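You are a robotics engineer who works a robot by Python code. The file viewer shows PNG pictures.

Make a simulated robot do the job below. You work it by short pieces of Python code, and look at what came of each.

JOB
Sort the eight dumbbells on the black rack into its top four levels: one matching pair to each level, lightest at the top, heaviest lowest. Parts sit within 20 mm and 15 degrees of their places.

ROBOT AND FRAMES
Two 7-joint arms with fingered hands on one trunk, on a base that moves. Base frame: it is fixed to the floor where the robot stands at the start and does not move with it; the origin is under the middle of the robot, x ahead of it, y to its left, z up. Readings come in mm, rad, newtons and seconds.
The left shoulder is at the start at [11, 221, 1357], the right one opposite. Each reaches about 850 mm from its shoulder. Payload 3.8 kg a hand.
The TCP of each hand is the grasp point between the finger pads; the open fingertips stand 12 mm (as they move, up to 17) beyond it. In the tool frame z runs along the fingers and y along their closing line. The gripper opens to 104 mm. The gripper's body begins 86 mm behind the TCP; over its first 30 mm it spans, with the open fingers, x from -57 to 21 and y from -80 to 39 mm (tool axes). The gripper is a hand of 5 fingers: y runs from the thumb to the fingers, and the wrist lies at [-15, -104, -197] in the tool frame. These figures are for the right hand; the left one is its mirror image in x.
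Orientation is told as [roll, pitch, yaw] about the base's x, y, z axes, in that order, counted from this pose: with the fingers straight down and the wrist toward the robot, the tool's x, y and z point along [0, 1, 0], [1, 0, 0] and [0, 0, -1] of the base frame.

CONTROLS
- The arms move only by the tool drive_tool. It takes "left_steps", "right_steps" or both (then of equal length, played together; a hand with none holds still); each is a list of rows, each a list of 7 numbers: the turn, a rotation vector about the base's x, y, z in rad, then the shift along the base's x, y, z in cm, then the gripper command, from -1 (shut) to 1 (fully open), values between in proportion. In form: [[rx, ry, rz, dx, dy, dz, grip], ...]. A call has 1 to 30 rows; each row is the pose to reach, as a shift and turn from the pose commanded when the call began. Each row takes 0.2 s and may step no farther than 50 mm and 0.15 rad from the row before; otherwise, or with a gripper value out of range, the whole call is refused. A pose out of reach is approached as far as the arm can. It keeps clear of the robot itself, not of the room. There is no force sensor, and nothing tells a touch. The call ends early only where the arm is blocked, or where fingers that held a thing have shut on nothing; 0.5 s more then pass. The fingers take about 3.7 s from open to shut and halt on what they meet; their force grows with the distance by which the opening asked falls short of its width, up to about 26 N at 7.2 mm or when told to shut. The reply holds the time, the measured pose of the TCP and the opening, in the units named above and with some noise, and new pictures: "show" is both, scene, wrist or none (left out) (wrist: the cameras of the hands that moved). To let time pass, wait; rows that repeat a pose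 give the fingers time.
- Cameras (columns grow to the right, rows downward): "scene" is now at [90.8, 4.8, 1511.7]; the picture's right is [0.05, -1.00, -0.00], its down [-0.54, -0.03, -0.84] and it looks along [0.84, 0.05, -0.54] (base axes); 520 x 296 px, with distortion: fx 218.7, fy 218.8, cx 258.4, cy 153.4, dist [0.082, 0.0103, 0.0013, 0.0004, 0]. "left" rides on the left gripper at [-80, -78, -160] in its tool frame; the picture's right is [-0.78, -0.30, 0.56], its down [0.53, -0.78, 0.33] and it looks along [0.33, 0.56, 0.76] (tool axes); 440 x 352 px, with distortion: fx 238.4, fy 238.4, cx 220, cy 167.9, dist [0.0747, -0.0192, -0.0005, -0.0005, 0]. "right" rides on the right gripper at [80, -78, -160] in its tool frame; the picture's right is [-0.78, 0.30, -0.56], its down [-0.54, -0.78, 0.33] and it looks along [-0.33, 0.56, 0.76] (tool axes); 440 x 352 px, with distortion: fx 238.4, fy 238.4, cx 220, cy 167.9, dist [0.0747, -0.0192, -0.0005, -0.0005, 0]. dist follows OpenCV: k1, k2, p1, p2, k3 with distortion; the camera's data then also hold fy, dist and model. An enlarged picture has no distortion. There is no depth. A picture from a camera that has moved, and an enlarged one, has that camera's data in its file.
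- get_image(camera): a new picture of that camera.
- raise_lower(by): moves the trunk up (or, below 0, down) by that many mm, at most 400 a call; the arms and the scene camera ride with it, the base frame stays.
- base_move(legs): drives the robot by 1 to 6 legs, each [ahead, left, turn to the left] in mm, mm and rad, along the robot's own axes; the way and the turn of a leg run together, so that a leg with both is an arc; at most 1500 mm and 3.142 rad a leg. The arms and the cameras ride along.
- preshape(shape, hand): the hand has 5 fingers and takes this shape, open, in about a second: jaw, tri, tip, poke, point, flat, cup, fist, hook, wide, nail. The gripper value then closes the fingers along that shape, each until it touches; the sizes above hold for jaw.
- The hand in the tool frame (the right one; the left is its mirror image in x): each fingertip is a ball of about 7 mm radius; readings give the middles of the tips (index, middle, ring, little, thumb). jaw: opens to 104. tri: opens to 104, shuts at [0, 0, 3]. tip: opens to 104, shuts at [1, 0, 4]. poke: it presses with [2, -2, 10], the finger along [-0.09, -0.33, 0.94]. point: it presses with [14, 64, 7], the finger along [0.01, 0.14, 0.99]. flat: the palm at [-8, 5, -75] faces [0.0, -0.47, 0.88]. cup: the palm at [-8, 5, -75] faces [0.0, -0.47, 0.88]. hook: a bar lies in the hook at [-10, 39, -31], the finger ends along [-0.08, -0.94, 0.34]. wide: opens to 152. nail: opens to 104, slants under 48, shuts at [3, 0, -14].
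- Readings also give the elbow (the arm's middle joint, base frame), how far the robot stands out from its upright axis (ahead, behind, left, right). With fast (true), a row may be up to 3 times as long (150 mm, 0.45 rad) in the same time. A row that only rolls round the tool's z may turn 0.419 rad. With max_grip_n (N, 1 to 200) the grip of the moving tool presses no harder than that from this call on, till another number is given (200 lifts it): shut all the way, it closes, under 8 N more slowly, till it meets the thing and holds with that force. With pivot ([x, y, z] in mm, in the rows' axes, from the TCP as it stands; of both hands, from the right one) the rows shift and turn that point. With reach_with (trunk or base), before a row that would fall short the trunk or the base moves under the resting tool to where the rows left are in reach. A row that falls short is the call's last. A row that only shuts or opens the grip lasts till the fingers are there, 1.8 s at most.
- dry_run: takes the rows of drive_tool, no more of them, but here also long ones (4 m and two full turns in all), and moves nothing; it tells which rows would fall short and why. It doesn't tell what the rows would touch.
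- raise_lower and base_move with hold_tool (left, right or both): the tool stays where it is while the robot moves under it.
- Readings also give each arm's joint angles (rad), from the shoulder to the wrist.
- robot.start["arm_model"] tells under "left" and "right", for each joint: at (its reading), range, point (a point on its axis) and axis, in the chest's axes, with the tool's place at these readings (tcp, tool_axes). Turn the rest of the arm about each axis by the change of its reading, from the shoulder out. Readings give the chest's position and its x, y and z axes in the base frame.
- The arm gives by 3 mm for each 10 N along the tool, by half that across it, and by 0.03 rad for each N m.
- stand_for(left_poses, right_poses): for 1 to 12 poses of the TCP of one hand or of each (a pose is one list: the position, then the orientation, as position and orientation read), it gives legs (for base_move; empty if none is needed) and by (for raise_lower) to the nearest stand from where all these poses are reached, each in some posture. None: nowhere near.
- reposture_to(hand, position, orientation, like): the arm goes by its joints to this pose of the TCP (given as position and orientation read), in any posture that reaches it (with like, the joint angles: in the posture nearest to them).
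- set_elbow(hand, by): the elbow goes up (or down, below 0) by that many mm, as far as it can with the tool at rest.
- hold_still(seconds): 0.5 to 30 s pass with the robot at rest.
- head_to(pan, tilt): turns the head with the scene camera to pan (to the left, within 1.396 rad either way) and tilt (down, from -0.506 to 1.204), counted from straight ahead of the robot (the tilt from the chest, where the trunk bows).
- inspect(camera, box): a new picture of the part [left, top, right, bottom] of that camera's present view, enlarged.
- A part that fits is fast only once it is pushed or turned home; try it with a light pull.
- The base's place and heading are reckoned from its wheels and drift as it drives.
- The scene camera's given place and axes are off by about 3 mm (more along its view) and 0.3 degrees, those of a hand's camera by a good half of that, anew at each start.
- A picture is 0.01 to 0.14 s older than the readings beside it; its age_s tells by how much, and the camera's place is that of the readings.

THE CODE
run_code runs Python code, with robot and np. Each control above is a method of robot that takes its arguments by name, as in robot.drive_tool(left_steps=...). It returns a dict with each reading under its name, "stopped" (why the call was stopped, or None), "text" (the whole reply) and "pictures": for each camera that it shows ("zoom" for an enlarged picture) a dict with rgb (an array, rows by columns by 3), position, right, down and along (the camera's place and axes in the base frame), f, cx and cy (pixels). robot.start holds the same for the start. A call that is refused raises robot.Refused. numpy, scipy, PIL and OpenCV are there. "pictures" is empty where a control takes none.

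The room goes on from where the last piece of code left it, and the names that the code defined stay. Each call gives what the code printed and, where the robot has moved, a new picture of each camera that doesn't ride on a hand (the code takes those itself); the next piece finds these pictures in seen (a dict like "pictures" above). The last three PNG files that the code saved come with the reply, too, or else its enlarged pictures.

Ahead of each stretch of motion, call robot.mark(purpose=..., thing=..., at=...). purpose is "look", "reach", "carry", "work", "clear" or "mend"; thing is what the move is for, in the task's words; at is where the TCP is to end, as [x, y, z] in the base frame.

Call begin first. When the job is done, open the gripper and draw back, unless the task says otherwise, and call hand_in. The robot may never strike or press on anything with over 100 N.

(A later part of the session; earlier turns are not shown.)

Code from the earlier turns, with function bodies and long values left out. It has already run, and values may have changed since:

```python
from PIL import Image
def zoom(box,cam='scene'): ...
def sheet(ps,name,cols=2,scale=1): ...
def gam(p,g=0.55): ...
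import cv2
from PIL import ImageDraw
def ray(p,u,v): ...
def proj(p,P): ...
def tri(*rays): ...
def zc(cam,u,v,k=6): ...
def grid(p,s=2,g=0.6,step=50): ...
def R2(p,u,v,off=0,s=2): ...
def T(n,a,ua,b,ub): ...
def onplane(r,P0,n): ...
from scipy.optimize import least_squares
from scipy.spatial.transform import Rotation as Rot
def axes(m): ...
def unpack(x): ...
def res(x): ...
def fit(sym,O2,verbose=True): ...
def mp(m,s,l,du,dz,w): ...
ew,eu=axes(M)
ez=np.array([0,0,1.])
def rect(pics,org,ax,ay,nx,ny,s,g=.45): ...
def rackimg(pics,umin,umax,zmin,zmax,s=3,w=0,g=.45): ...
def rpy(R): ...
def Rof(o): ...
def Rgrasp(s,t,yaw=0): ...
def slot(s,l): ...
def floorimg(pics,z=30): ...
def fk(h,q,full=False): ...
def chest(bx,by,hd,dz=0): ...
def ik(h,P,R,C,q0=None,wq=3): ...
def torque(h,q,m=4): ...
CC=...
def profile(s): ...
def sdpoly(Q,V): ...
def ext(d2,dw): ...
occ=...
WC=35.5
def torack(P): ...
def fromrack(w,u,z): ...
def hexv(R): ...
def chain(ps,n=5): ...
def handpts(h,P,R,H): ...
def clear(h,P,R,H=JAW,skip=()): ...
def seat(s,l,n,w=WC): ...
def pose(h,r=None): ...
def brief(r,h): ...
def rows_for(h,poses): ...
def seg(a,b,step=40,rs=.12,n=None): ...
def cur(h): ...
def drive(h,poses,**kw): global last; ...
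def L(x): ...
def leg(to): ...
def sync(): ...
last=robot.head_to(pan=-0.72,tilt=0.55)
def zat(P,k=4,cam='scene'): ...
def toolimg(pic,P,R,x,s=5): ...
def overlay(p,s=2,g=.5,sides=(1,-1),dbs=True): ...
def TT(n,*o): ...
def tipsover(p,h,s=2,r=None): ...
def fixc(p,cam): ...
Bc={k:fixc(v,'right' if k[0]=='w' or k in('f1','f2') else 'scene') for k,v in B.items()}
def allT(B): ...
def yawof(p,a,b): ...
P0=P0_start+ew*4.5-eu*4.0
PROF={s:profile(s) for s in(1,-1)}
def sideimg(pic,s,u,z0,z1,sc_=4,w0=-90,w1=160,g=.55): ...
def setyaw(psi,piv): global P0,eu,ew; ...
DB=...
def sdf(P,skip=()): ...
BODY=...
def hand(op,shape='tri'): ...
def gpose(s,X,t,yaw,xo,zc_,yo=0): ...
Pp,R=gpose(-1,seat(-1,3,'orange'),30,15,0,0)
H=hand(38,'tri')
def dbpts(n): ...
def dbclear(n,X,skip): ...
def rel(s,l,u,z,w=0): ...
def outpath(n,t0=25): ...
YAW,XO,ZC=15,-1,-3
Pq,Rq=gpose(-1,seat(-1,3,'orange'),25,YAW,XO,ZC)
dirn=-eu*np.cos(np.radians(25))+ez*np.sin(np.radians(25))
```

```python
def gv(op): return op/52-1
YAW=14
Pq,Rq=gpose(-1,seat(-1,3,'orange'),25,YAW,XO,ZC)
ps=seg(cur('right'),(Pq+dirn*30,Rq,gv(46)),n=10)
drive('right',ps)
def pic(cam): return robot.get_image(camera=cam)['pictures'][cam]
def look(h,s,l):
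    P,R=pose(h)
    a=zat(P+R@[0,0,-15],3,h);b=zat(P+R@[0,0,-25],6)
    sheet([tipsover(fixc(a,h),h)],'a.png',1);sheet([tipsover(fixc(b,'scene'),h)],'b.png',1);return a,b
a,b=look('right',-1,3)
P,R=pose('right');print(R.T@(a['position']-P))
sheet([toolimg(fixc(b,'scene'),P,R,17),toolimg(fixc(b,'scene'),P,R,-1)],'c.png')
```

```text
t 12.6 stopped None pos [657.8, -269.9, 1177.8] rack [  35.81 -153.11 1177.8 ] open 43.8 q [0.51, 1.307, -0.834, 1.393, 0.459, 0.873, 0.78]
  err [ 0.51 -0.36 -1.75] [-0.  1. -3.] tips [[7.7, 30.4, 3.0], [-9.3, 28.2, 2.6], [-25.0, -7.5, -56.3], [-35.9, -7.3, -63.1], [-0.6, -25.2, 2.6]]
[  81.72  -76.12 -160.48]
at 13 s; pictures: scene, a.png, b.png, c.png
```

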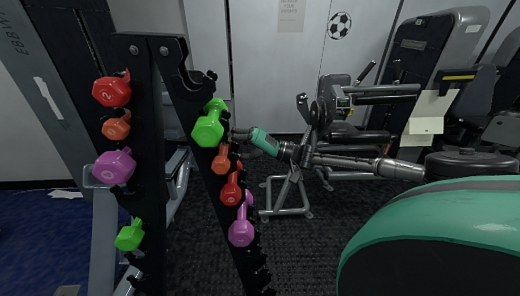

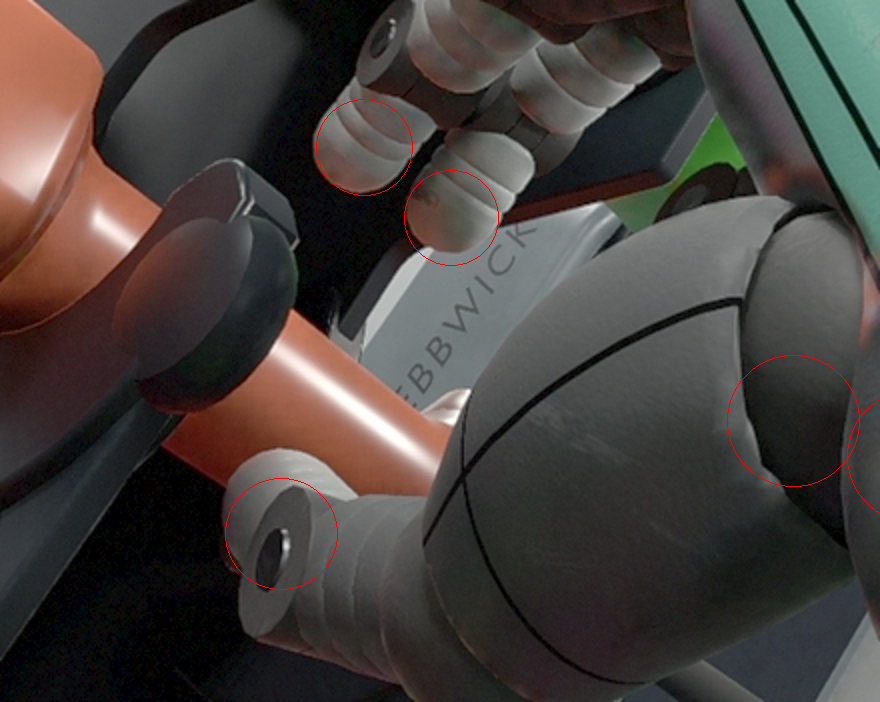

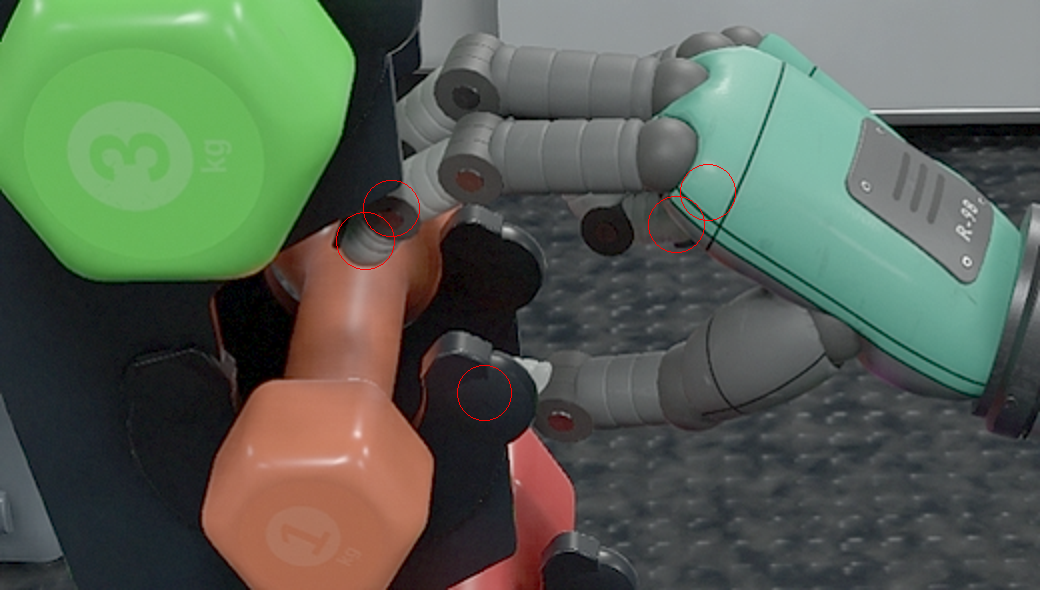

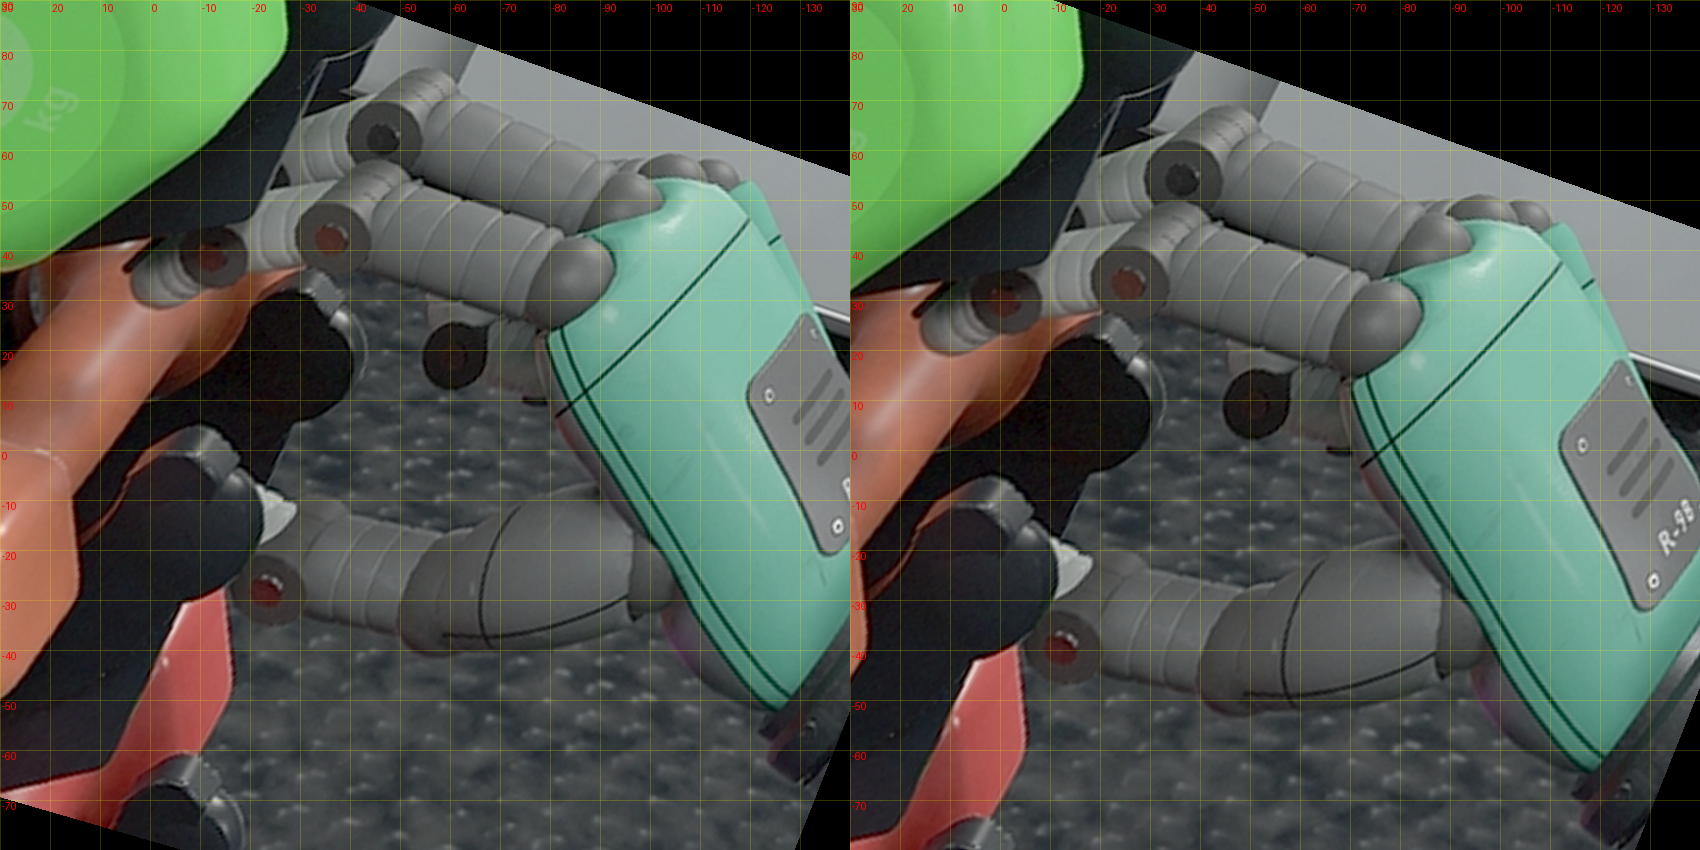

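```python
ac,bc=fixc(a,'right'),fixc(b,'scene')
TT('tip front f',(bc,464,349),(ac,232,160));TT('ball notch',(bc,487,375),(ac,228,222));TT('R2 corner back',(bc,414,75),(ac,662,167))
TT('index DIP',(bc,392,217),(ac,384,36));TT('thumb IP',(bc,561,421),(ac,272,558))
print([torack(P+R@t)[0] for t in last['right_fingertips']])
sheet([overlay(ac,sides=(-1,))],'a.png',1);sheet([overlay(bc,sides=(-1,))],'b.png',1)
```

```text
tip front f [   1.55 -159.66 1187.36] [1.4 1.4]
ball notch [   2.63 -164.95 1180.18] [0.6 0.6]
R2 corner back [  67.69 -147.42 1229.84] [1. 1.]
index DIP [  16.77 -143.78 1215.73] [0.8 0.8]
thumb IP [  23.08 -181.14 1153.33] [0.6 0.6]
[array([  29.15, -135.9 , 1203.34]), array([  45.54, -140.96, 1203.22]), array([  46.32, -211.29, 1196.66]), array([  55.23, -219.6 , 1200.73]), array([  36.97, -161.62, 1153.96])]
at 13 s; pictures: a.png, b.png
```

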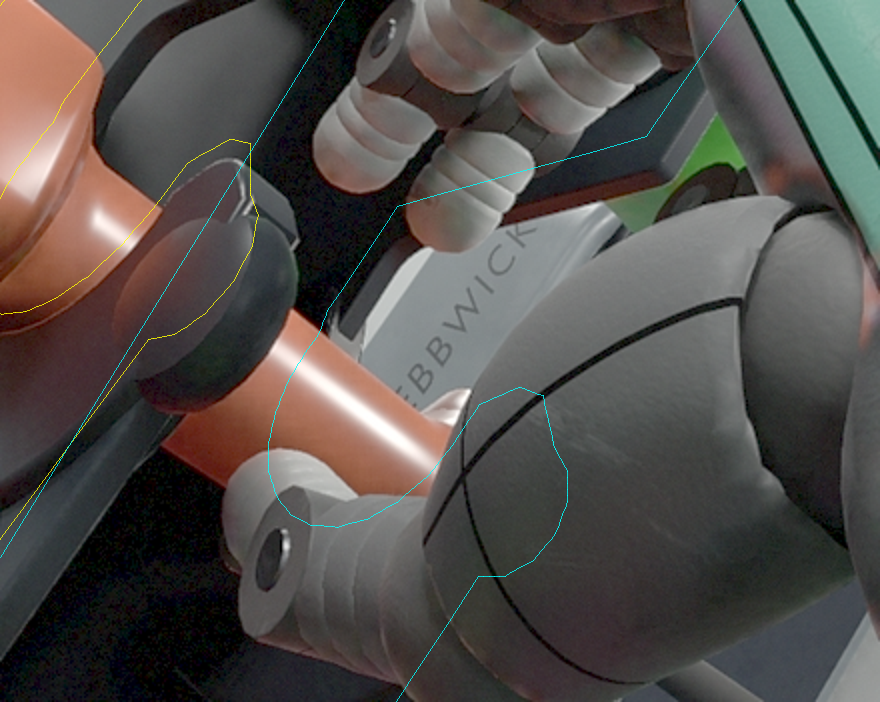

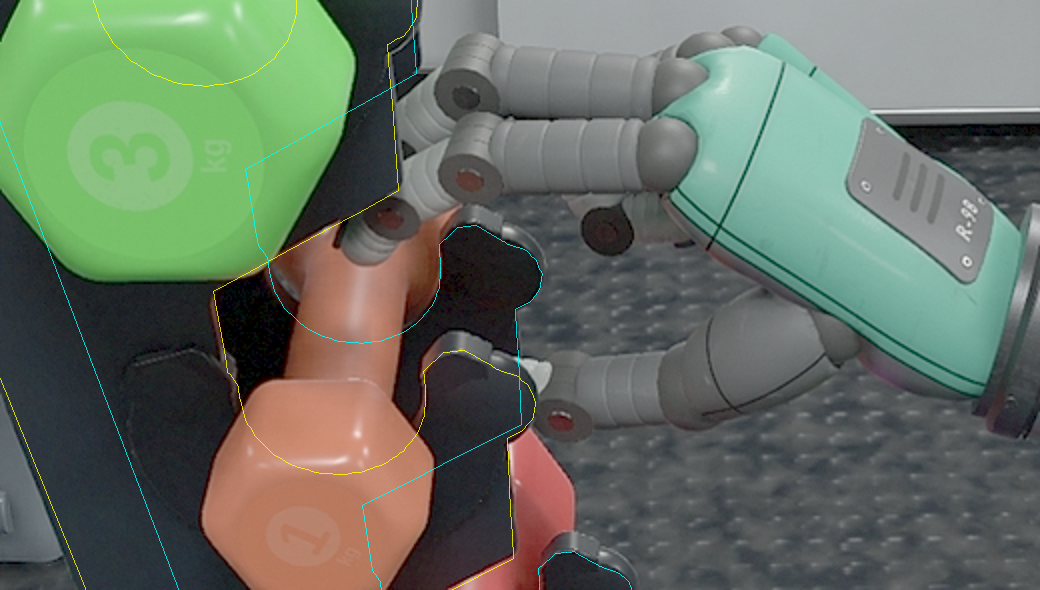

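```python
P0=P0+ew*1.0;ZC=-5
Pq,Rq=gpose(-1,seat(-1,3,'orange'),25,YAW,XO,ZC)
ps=seg(cur('right'),(Pq,Rq,gv(46)),n=4)+[(Pq,Rq,-1)]
drive('right',ps)
a,b=look('right',-1,3)
```

```text
t 15.7 stopped None pos [663.9, -240.4, 1164.8] rack [  36.44 -123.03 1164.8 ] open 17.4 q [0.559, 1.208, -0.85, 1.346, 0.398, 0.833, 0.782]
  err [ 0.82  0.74 -1.25] [1. 1. 0.] tips [[7.6, 14.0, 4.2], [-10.1, 15.7, 2.5], [-25.2, -6.8, -60.2], [-36.4, -8.8, -66.5], [-0.6, -17.3, 3.6]]
at 16 s; pictures: scene, a.png, b.png
```

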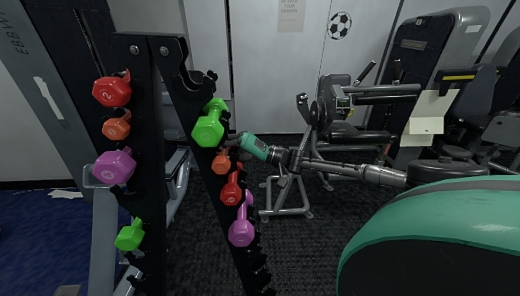

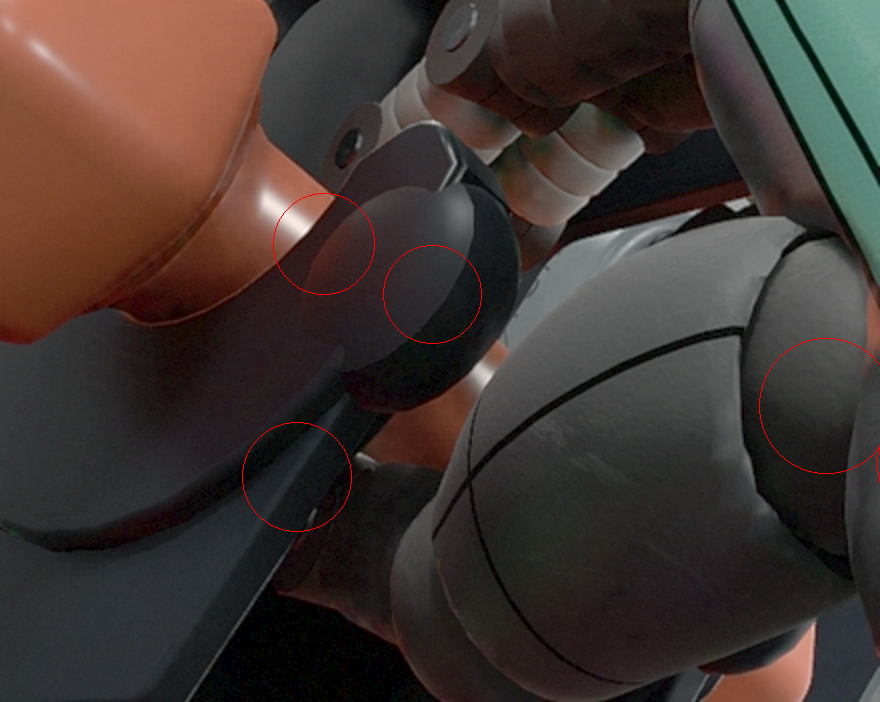

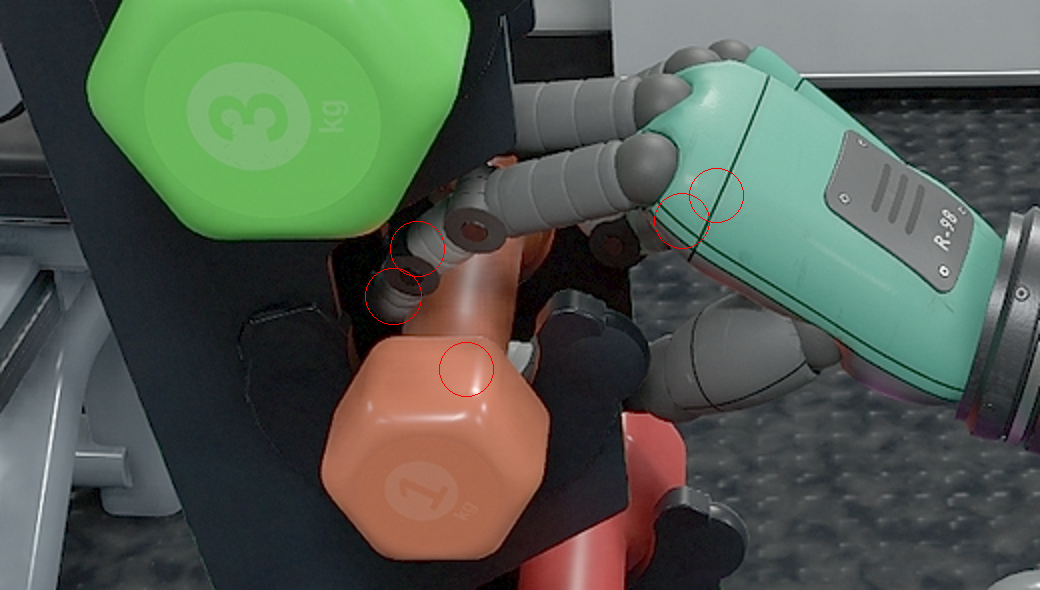

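```python
def onw(p,u,v,w,off=0): return torack(onplane(R2(p,u,v,off),fromrack(w,0,0),ew))[0]
b2=fixc(b,'scene')
print(onw(Bc['s3'],420,237,-44),onw(bc,303,537,-44),onw(b2,421,491,-44))
w2=fixc(pic('right'),'right');print(torack(w2['position']))
sheet([grid(w2)],'a.png',1)
sheet([sideimg([w2],-1,128.5,1110,1220)],'b.png',1)
sheet([rackimg([bc],-200,-80,1120,1240,s=6,w=-44,g=.6),rackimg([b2],-200,-80,1120,1240,s=6,w=-44,g=.6),rackimg([bc],-200,-80,1120,1240,s=6,w=35,g=.6),rackimg([b2],-200,-80,1120,1240,s=6,w=35,g=.6)],'c.png')
```

```text
[ -44.   -124.58 1167.3 ] [ -44.   -125.02 1167.3 ] [ -44.   -125.55 1167.46]
[[ -75.43 -280.66 1150.51]]
at 16 s; pictures: a.png, b.png, c.png
```

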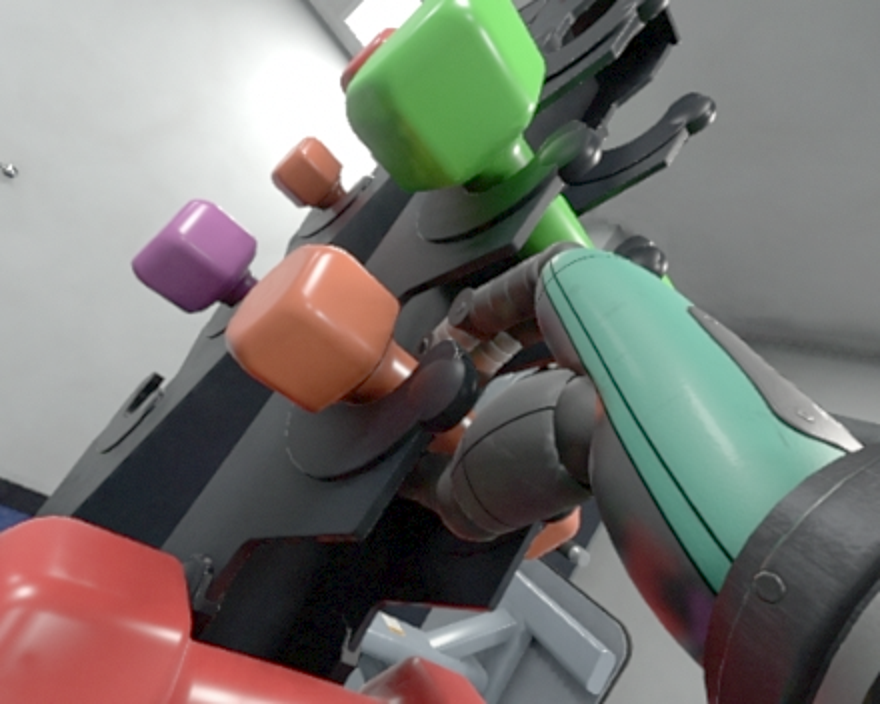

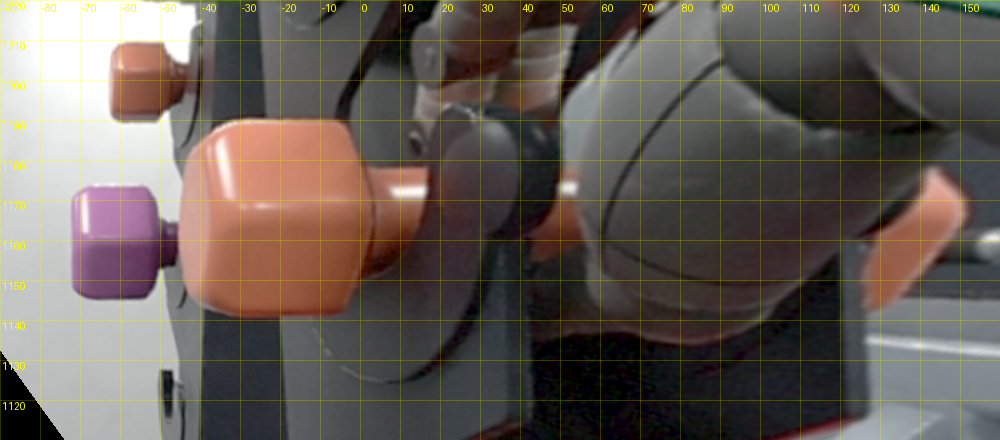

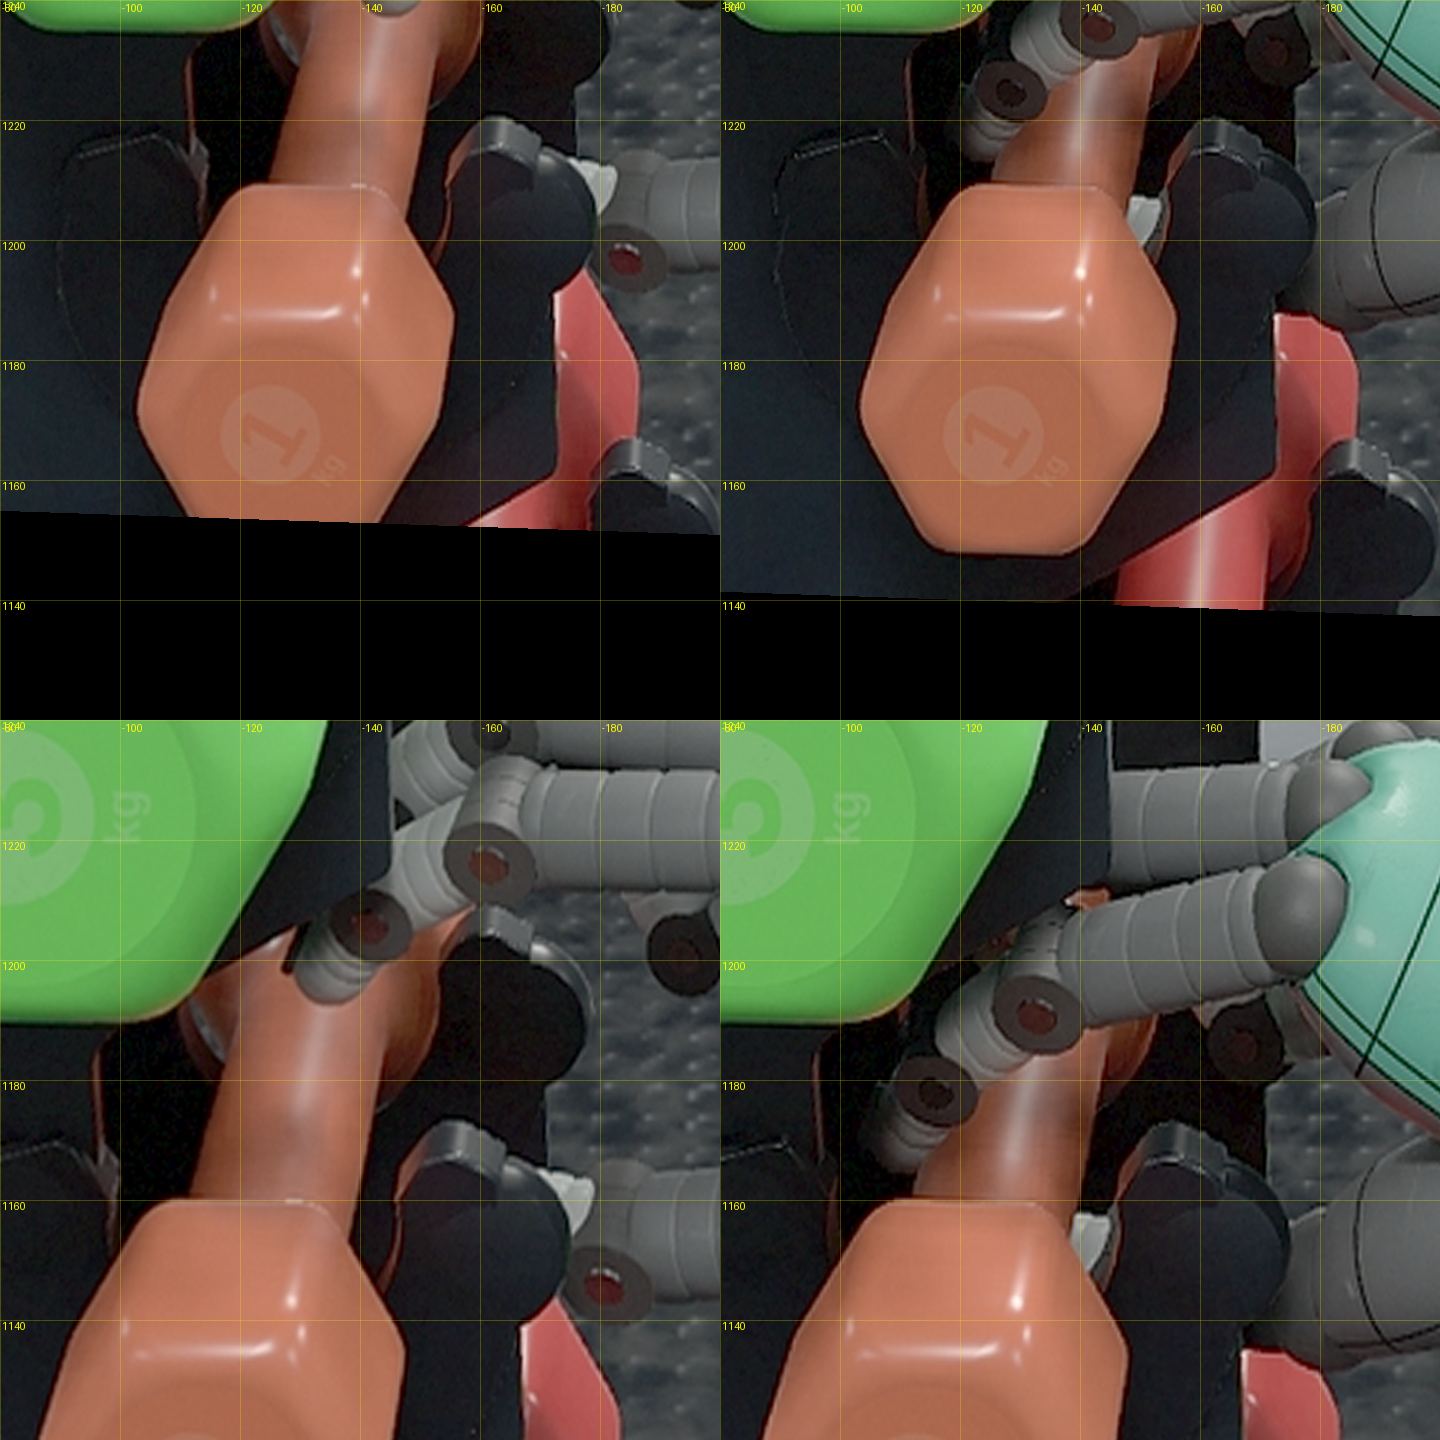

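```python
robot.mark(purpose='carry',thing='orange 1 kg dumbbell to the top level, right side',at=L(seat(-1,1,'orange')))
def outpath(n,t0=25):
    return [(0,DB[n]['r']-22,t0,0),(0,2,t0-5,1),(0,13,t0-11,2),(6,22,t0-14,2),(16,29,t0-15,1.5),(32,35,t0-14,1),(55,39,t0-11,0),(85,43,t0-6,0)]
def pp(s,l,q,g=-1): return gpose(s,rel(s,l,q[0],q[1],q[3]),q[2],YAW,XO,ZC)+(g,)
op=outpath('orange')
drive('right',seg(cur('right'),pp(-1,3,op[1]),n=3))
a,b=look('right',-1,3);w3=fixc(pic('right'),'right')
sheet([sideimg([w3],-1,128.5,1110,1220),rackimg([fixc(b,'scene')],-200,-80,1120,1240,s=6,w=-44,g=.6)],'c.png')
```

```text
t 16.8 stopped None pos [664.6, -241.3, 1172.3] rack [  37.26 -123.81 1172.3 ] open 15.8 q [0.529, 1.173, -0.815, 1.318, 0.456, 0.895, 0.742]
  err [ 0.5  -0.18 -4.46] [ 2. -1. -3.] tips [[8.9, 12.1, 3.5], [-8.3, 14.2, 1.9], [-25.3, -3.8, -64.9], [-36.9, -5.8, -69.9], [1.0, -20.4, 3.4]]
at 17 s; pictures: scene, a.png, b.png, c.png
```

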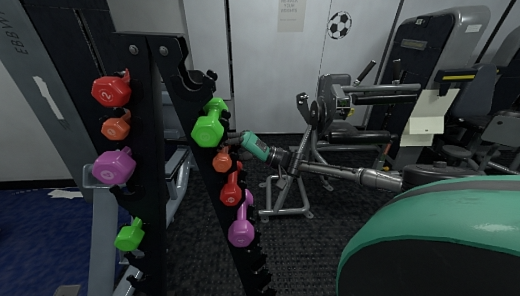

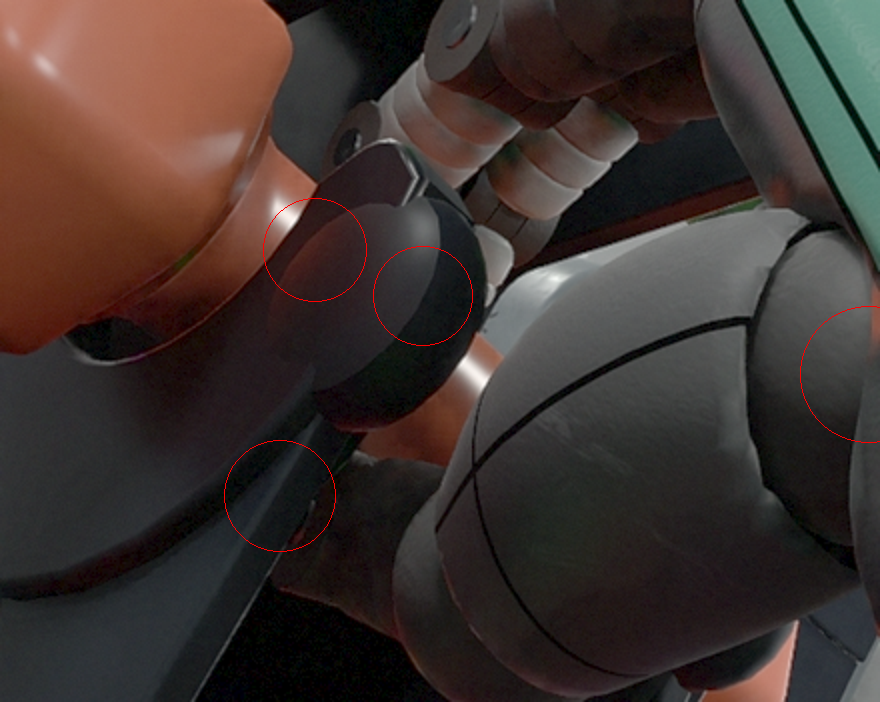

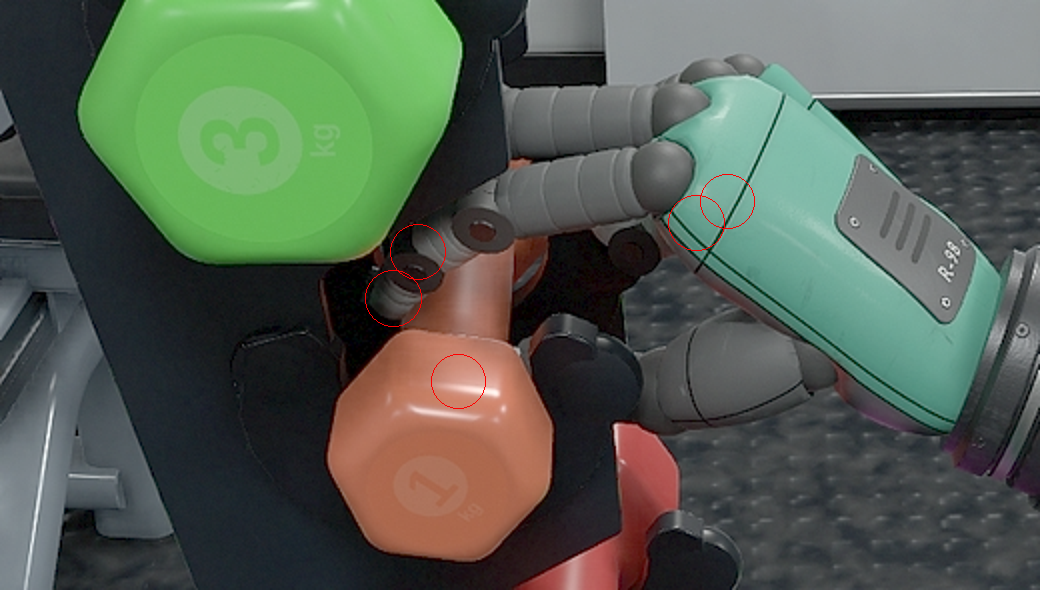

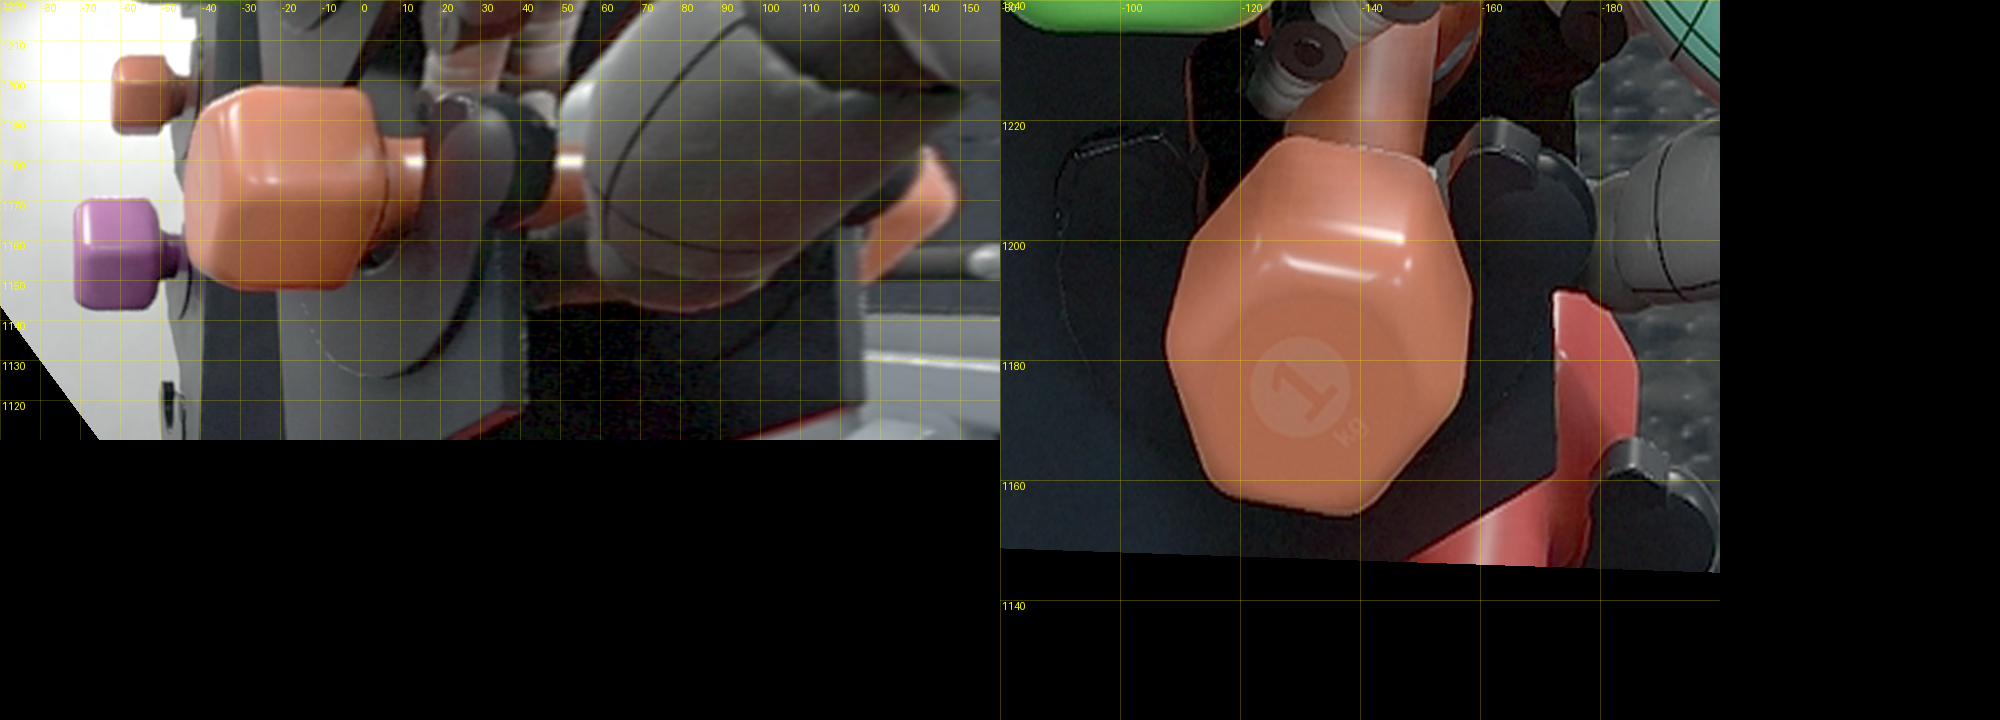

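```python
SAG=3.5
def pp(s,l,q,g=-1): return gpose(s,rel(s,l,q[0],q[1]+SAG,q[3]),q[2],YAW,XO,ZC)+(g,)
def through(h,keys,steps):
    out=[];a=cur(h)
    for k,st in zip(keys,steps): out+=seg(a,k,step=st,rs=.07);a=k
    return out
keys=[pp(-1,3,q) for q in op[2:7]]+[pp(-1,3,(72,52,15,0)),pp(-1,3,(76,80,15,0)),pp(-1,3,(72,130,15,0)),pp(-1,1,(100,-15,15,0)),pp(-1,1,(85,22,15,0)),pp(-1,1,(62,40,14,0))]
ps=through('right',keys,[7,7,8,10,13,16,20,25,25,22,15])
for p,R,g in ps:
    X=p+R@[XO,0,ZC]-ez*SAG;print(torack(X)[0],dbclear('orange',X,[(-1,3)]),clear('right',p,R,hand(20),[(-1,3)])[0])
print(robot.dry_run(right_steps=rows_for('right',ps))['text'])
```

```text
[  36.83 -128.51 1179.84] (8.3, 13.4) 2.3
[  37.17 -128.51 1184.67] (8.3, 13.1) 1.9
[  37.5 -128.5 1189.5] (9.1, 12.9) 2.4
[  37.5 -131.5 1194. ] (8.0, 12.7) 4.0
[  37.5 -134.5 1198.5] (8.2, 12.7) 5.1
[  37.25 -139.5  1202.  ] (7.2, 13.0) 6.6
[  37.  -144.5 1205.5] (6.5, 13.2) 8.2
[  36.75 -152.5  1208.5 ] (6.5, 13.5) 10.0
[  36.5 -160.5 1211.5] (8.8, 13.7) 11.0
[  36.  -172.  1213.5] (13.4, 15.0) 15.9
[  35.5 -183.5 1215.5] (21.3, 19.1) 24.2
[  35.5 -192.  1222. ] (31.2, 27.5) 30.5
[  35.5 -200.5 1228.5] (38.9, 33.6) 37.4
[  35.5 -202.5 1242.5] (40.7, 35.1) 36.0
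[  35.5 -204.5 1256.5] (39.1, 34.3) 34.8
[  35.5  -203.17 1273.17] (34.3, 30.0) 35.0
[  35.5  -201.83 1289.83] (34.0, 30.2) 40.0
[  35.5 -200.5 1306.5] (38.2, 33.1) 44.8
[  35.5  -193.67 1327.83] (45.7, 40.4) 47.6
[  35.5  -186.83 1349.17] (52.2, 45.2) 45.2
[  35.5 -180.  1370.5] (39.7, 34.6) 37.3
[  35.5 -172.5 1389. ] (31.2, 27.7) 36.2
[  35.5 -165.  1407.5] (29.5, 26.2) 37.7
[  35.5 -153.5 1416.5] (25.7, 22.4) 31.9
[  35.5 -142.  1425.5] (25.6, 21.8) 30.0
every row is in reach
right fingertips at the last pose, as now bent (base frame): [[655.0, -245.0, 1438.0], [670.0, -251.0, 1441.0], [660.0, -322.0, 1440.0], [669.0, -332.0, 1440.0], [661.0, -256.0, 1407.0]]
at 17 s; pictures: scene
```

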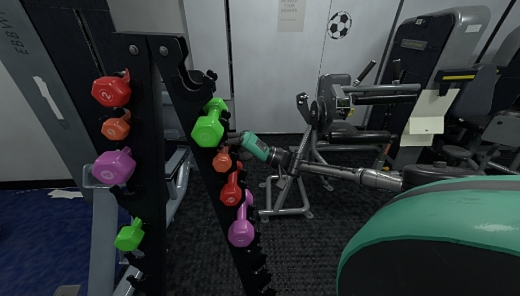

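```python
drive('right',ps)
def look2(h,s,wf):
    P,R=pose(h);X=torack(P+R@[-s*XO,0,ZC])[0];print('nominal handle',X)
    b=fixc(zat(P+R@[0,0,-5]-ew*20,5),'scene');w=fixc(pic(h),h);z0=int(round(X[2]/10)*10);u0=int(round(X[1]/20)*20);z1=int(round(X[2]/20)*20)
    sheet([grid(w),overlay(b,sides=(s,))],'a.png')
    sheet([sideimg([w],s,abs(X[1]),z0-70,z0+70),rackimg([b],u0-80,u0+80,z1-60,z1+60,s=5,w=wf,g=.6)],'b.png');return b,w
b,w=look2('right',-1,-44)
```

```text
t 23.0 stopped None pos [661.4, -254.3, 1427.0] rack [  36.04 -137.15 1427.  ] open 15.8 q [0.707, 1.398, -0.539, 1.58, 0.335, 0.609, 1.211]
  err [ 0.29 -0.13 -0.77] [-4.  1. -2.] tips [[8.9, 11.2, 2.8], [-8.3, 14.2, 1.9], [-24.9, -4.4, -65.7], [-38.0, -5.4, -71.0], [-0.5, -19.0, 3.4]]
nominal handle [  35.8  -142.08 1428.25]
at 23 s; pictures: scene, b.png
```

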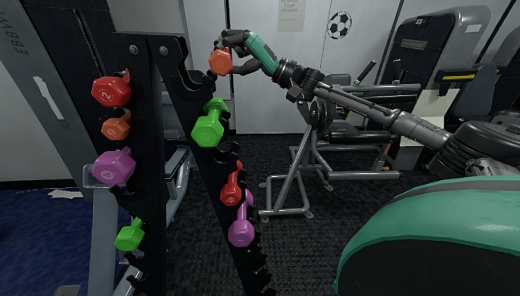

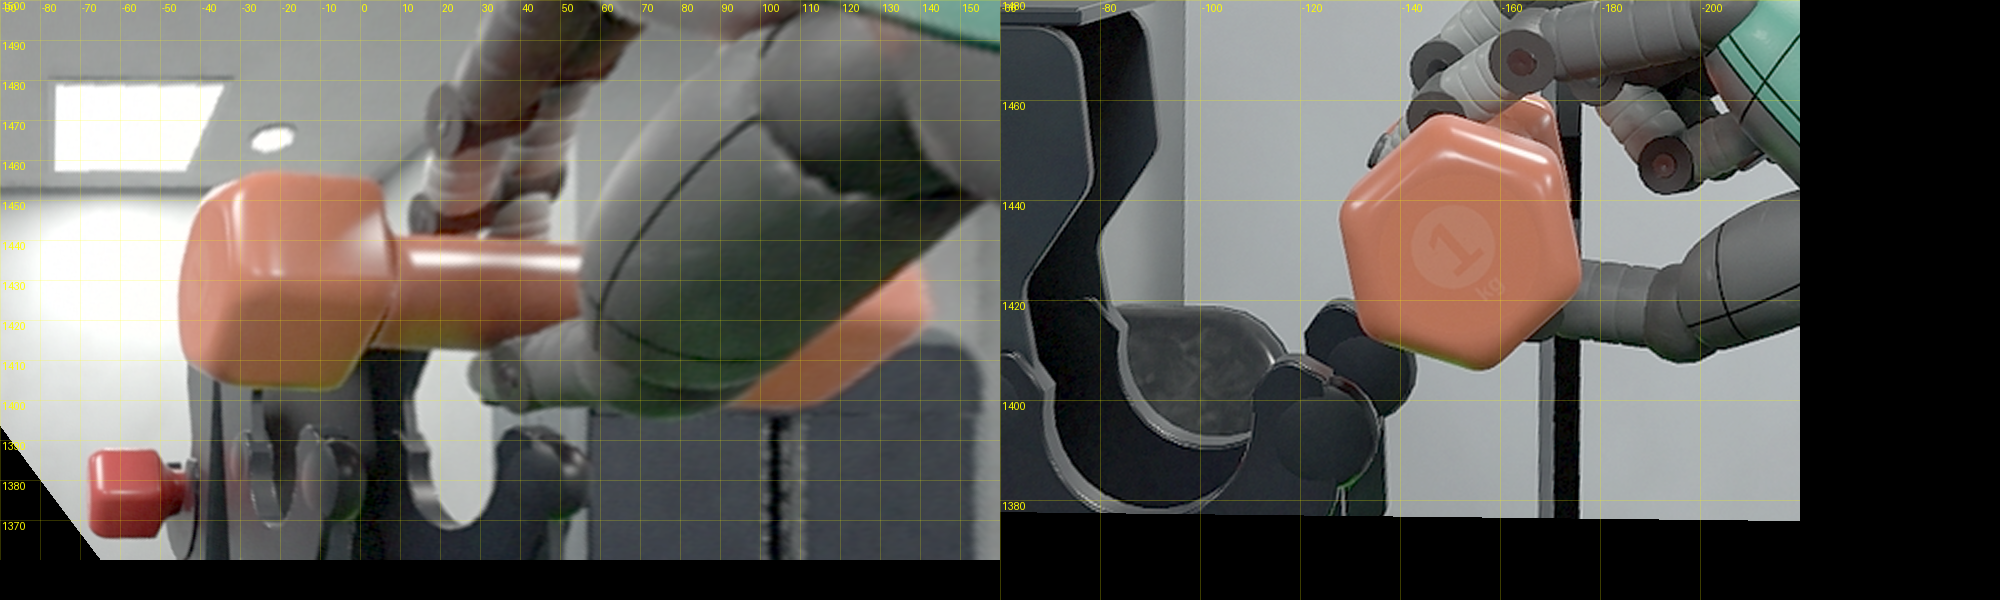

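```python
HUE={'orange':(4,16),'red':(-8,5),'green':(45,70),'purple':(140,165)}
def cmask(p,n):
    hsv=cv2.cvtColor(cv2.GaussianBlur(p['rgb'],(3,3),0),cv2.COLOR_RGB2HSV).astype(int);h=hsv[...,0];lo,hi=HUE[n]
    if lo<0: h=np.where(h>90,h-180,h)
    m=((h>=lo)&(h<=hi)&(hsv[...,1]>(70 if n=='purple' else 95))&(hsv[...,2]>35)).astype(np.uint8)
    m=cv2.morphologyEx(m,cv2.MORPH_OPEN,np.ones((3,3)));return cv2.morphologyEx(m,cv2.MORPH_CLOSE,np.ones((5,5)))
def dbsdf(Q,b):
    # Q: x along axis; flats top and bottom
    x=np.abs(Q[...,0]);y=np.abs(Q[...,1]);z=np.abs(Q[...,2]);rr=b['rr'];a=b['a']-rr
    k=np.minimum(-.8660254*y+.5*z,0);y2=y+2*k*.8660254;z2=z-k
    y2=y2-np.clip(y2,-.57735*a,.57735*a);z2=z2-a;d2=np.hypot(y2,z2)*np.sign(z2)
    head=ext(d2,np.abs(x-b['L']/2+b['hl']/2)-b['hl']/2+rr)-rr
    return np.minimum(head,ext(np.hypot(y,z)-b['r'],x-b['L']/2+5))
for n,a_ in(('orange',22),('red',28.5),('green',33),('purple',36.5)): DB[n].update(a=a_,rr=a_*.27)
def dbR(v): return np.stack([ew,eu,ez],1)@Rot.from_euler('ZYX',v).as_matrix()
def fitdb(pics,n,X0,ang0=(0,0,0),dims=False,gate=14,out='a.png'):
    Os=[];Ds=[];UV=[];b=dict(DB[n]);X0=np.array(X0)
    for i,p in enumerate(pics):
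        m=cmask(p,n);cs,_=cv2.findContours(m,cv2.RETR_EXTERNAL,cv2.CHAIN_APPROX_NONE);h,w=m.shape
        uv=np.vstack([c[:,0] for c in cs if len(c)>40]);uv=uv[(uv[:,0]>2)&(uv[:,0]<w-3)&(uv[:,1]>2)&(uv[:,1]<h-3)];uv=uv[::max(1,len(uv)//170)]
        for u,v in uv: o,d=ray(p,u,v);Os.append(o);Ds.append(d);UV.append((i,u,v))
    Os=np.array(Os);Ds=np.array(Ds);UV=np.array(UV)
    S=Os[:,None]+Ds[:,None]*(((X0-Os)*Ds).sum(1)[:,None]+np.arange(-135,136,2.))[...,None]
    def f(x,S):
        bb=dict(b)
        if dims: bb.update(r=x[6],a=x[7],hl=x[8],L=x[9],rr=x[10])
        return dbsdf((S-fromrack(*x[:3]))@dbR(x[3:6]/57.3),bb).min(1)
    x=np.r_[torack(X0)[0],ang0]
    if dims: x=np.r_[x,b['r'],b['a'],b['hl'],b['L'],b['rr']]
    k=f(x,S)<gate;S=S[k];UV=UV[k];best=None
    for roll in(0,20,-20):
        y=x.copy();y[5]+=roll
        for sc_ in(3,.7):
            def g(y):
                e=f(y,S);c=np.where(e<0,sc_,sc_*3);return np.sign(e)*c*np.sqrt(np.log1p((e/c)**2))
            s=least_squares(g,y,diff_step=None,max_nfev=25);y=s.x
        if best is None or s.cost<best.cost: best=s
    x=best.x;e=f(x,S);print(n,'centre',x[:3],'yaw,pitch,roll',x[3:6],x[6:],'inl',round(float(np.mean(np.abs(e)<1)),2))
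    if out:
        ims=[]
        for i,p in enumerate(pics):
            im=Image.fromarray(grid(p));d=ImageDraw.Draw(im)
            for (j,u,v),ee in zip(UV,e):
                if j==i: d.ellipse([2*u-1,2*v-1,2*u+2,2*v+2],fill=(0,255,255) if abs(ee)<1 else (0,0,255) if ee<0 else (255,255,0))
            ims.append(np.array(im))
        sheet(ims,out)
    return fromrack(*x[:3]),dbR(x[3:6]/57.3),x
P,R=pose('right')
Xd,Rd,x=fitdb([w,b],'orange',P+R@[XO,0,ZC],dims=True)
print(R.T@(Xd-P),R.T@Rd[:,0])
```

```text
orange centre [  33.82 -146.2  1426.13] yaw,pitch,roll [ 4.11  2.63 19.7 ] [ 11.34  22.17  49.22 148.42 -17.51] inl 0.58
[ 0.07 -3.08 -8.84] [-0.95 -0.03  0.32]
at 23 s; pictures: none, as the robot has not moved
```

```python
def dbsdf(Q,b):
    x=np.abs(Q[...,0]);y=np.abs(Q[...,1]);z=np.abs(Q[...,2]);rr=b['rr'];a=b['a']-rr
    k=np.minimum(-.8660254*y+.5*z,0);y2=y+2*k*.8660254;z2=z-k
    y2=y2-np.clip(y2,-.57735*a,.57735*a);z2=z2-a;d2=np.hypot(y2,z2)*np.sign(z2)
    head=ext(d2,np.abs(x-b['L']/2+b['hl']/2)-b['hl']/2+rr)-rr
    return np.minimum(head,ext(np.hypot(y,z)-b['r'],x-b['L']/2+5))
Xd,Rd,x=fitdb([w,b],'orange',P+R@[XO,0,ZC],ang0=(4,2,20),out='f.png')
print(R.T@(Xd-P),R.T@Rd[:,0])
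```

```text
orange centre [  37.6  -145.82 1425.68] yaw,pitch,roll [ 4.01  2.2  20.23] [] inl 0.49
[-3.48 -3.41 -7.46] [-0.95 -0.02  0.32]
at 23 s; pictures: none, as the robot has not moved
```

View /workdir/runs/start0/f.png

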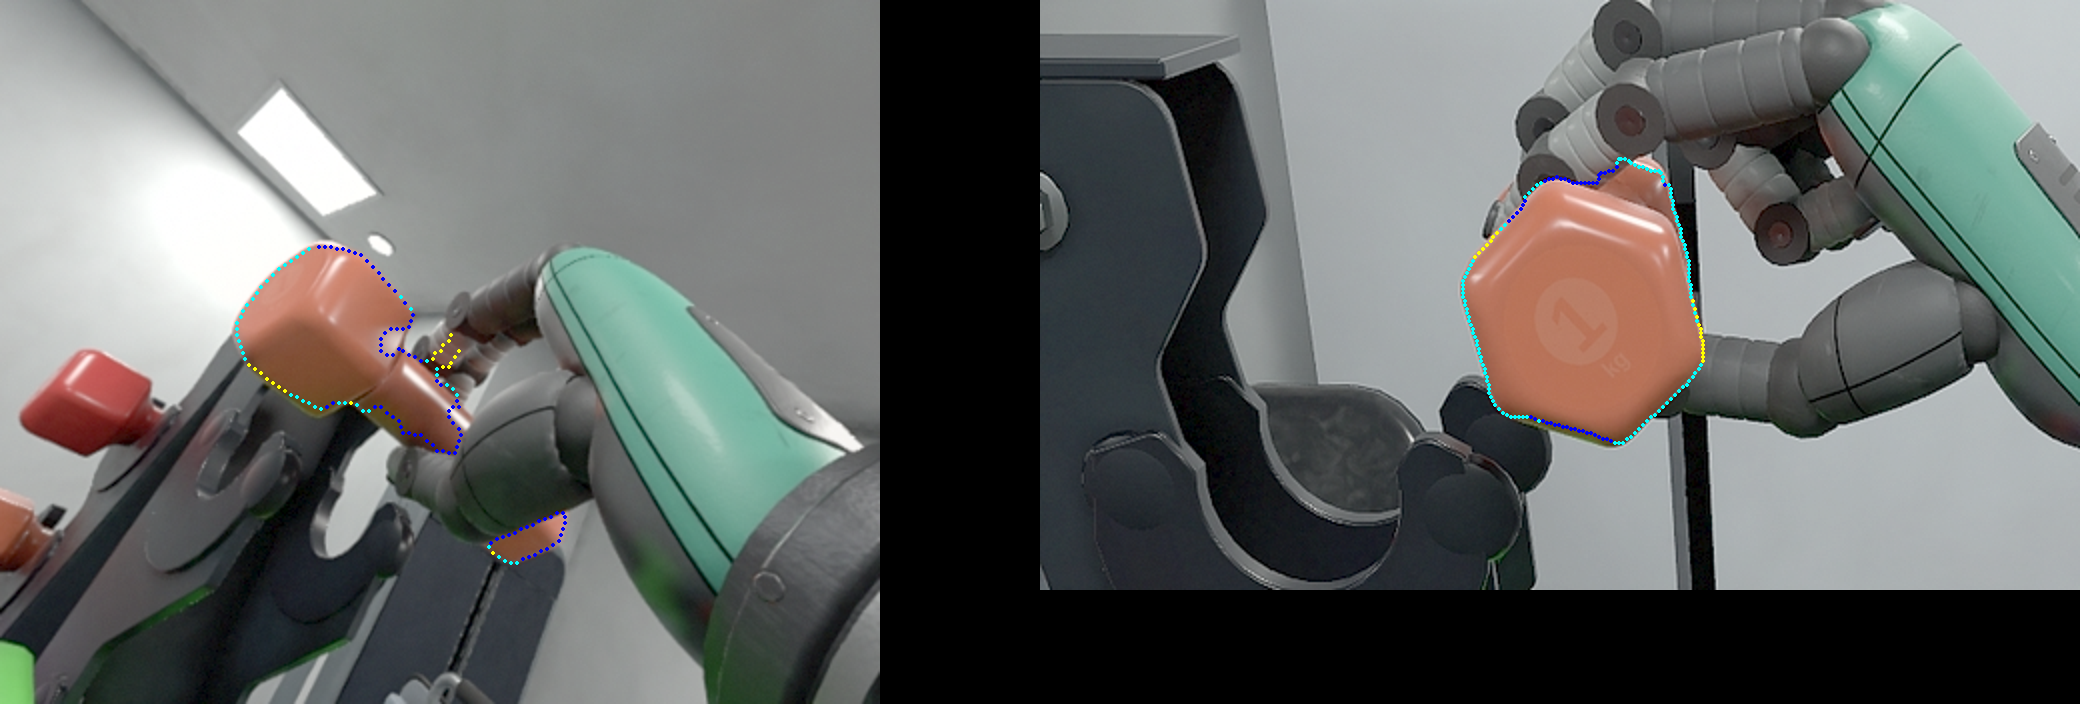

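```python
G=dict(yaw=15.5,xo=-2,yo=-3.3,zc=-8,sag=1,pitch=0)
def pp(s,l,q,g=-1):
    X=rel(s,l,q[0],q[1]+G['sag'],q[3]);p,R=gpose(s,X,q[2],G['yaw'],G['xo'],G['zc'],G['yo'])
    Rp=Rot.from_rotvec(eu*np.radians(G.get('pitch',0))).as_matrix();return (X+Rp@(p-X),Rp@R,g)
del occ[-1,3]
G['pitch']=-1
keys=[pp(-1,1,q) for q in op[5::-1]]
ps=through('right',keys,[12,9,7,6,6,4])
print([clear('right',p,R,hand(20))[0] for p,R,g in ps])
drive('right',ps)
b,w=look2('right',-1,-44);P,R=pose('right')
Xd,Rd,x=fitdb([w,b],'orange',P+R@[XO,0,ZC],out=None)
sheet([grid(w),overlay(b,sides=(-1,))],'c.png',1)
```

```text
[23.5, 19.3, 14.9, 11.0, 7.5, 5.1, 2.7, 0.9, -0.9, -0.8, -0.5, -0.3, 0.0, 0.6]
t 26.3 stopped None pos [671.4, -189.4, 1384.0] rack [  36.23  -71.48 1384.  ] open 1.9 q [1.051, 1.29, -0.89, 1.564, -0.005, 0.469, 1.395]
  err [ 0.45 -0.42  6.29] [-10.   6.   7.] tips [[11.4, 3.6, 3.0], [-9.6, -1.3, -2.4], [-24.9, -4.4, -65.7], [-38.0, -5.4, -71.0], [2.4, 1.9, -1.6]]
nominal handle [  35.86  -76.07 1386.19]
orange centre [   2.31  -96.25 1394.25] yaw,pitch,roll [ 8.16 -6.41  9.11] [] inl 0.2
at 26 s; pictures: scene, b.png, c.png
```

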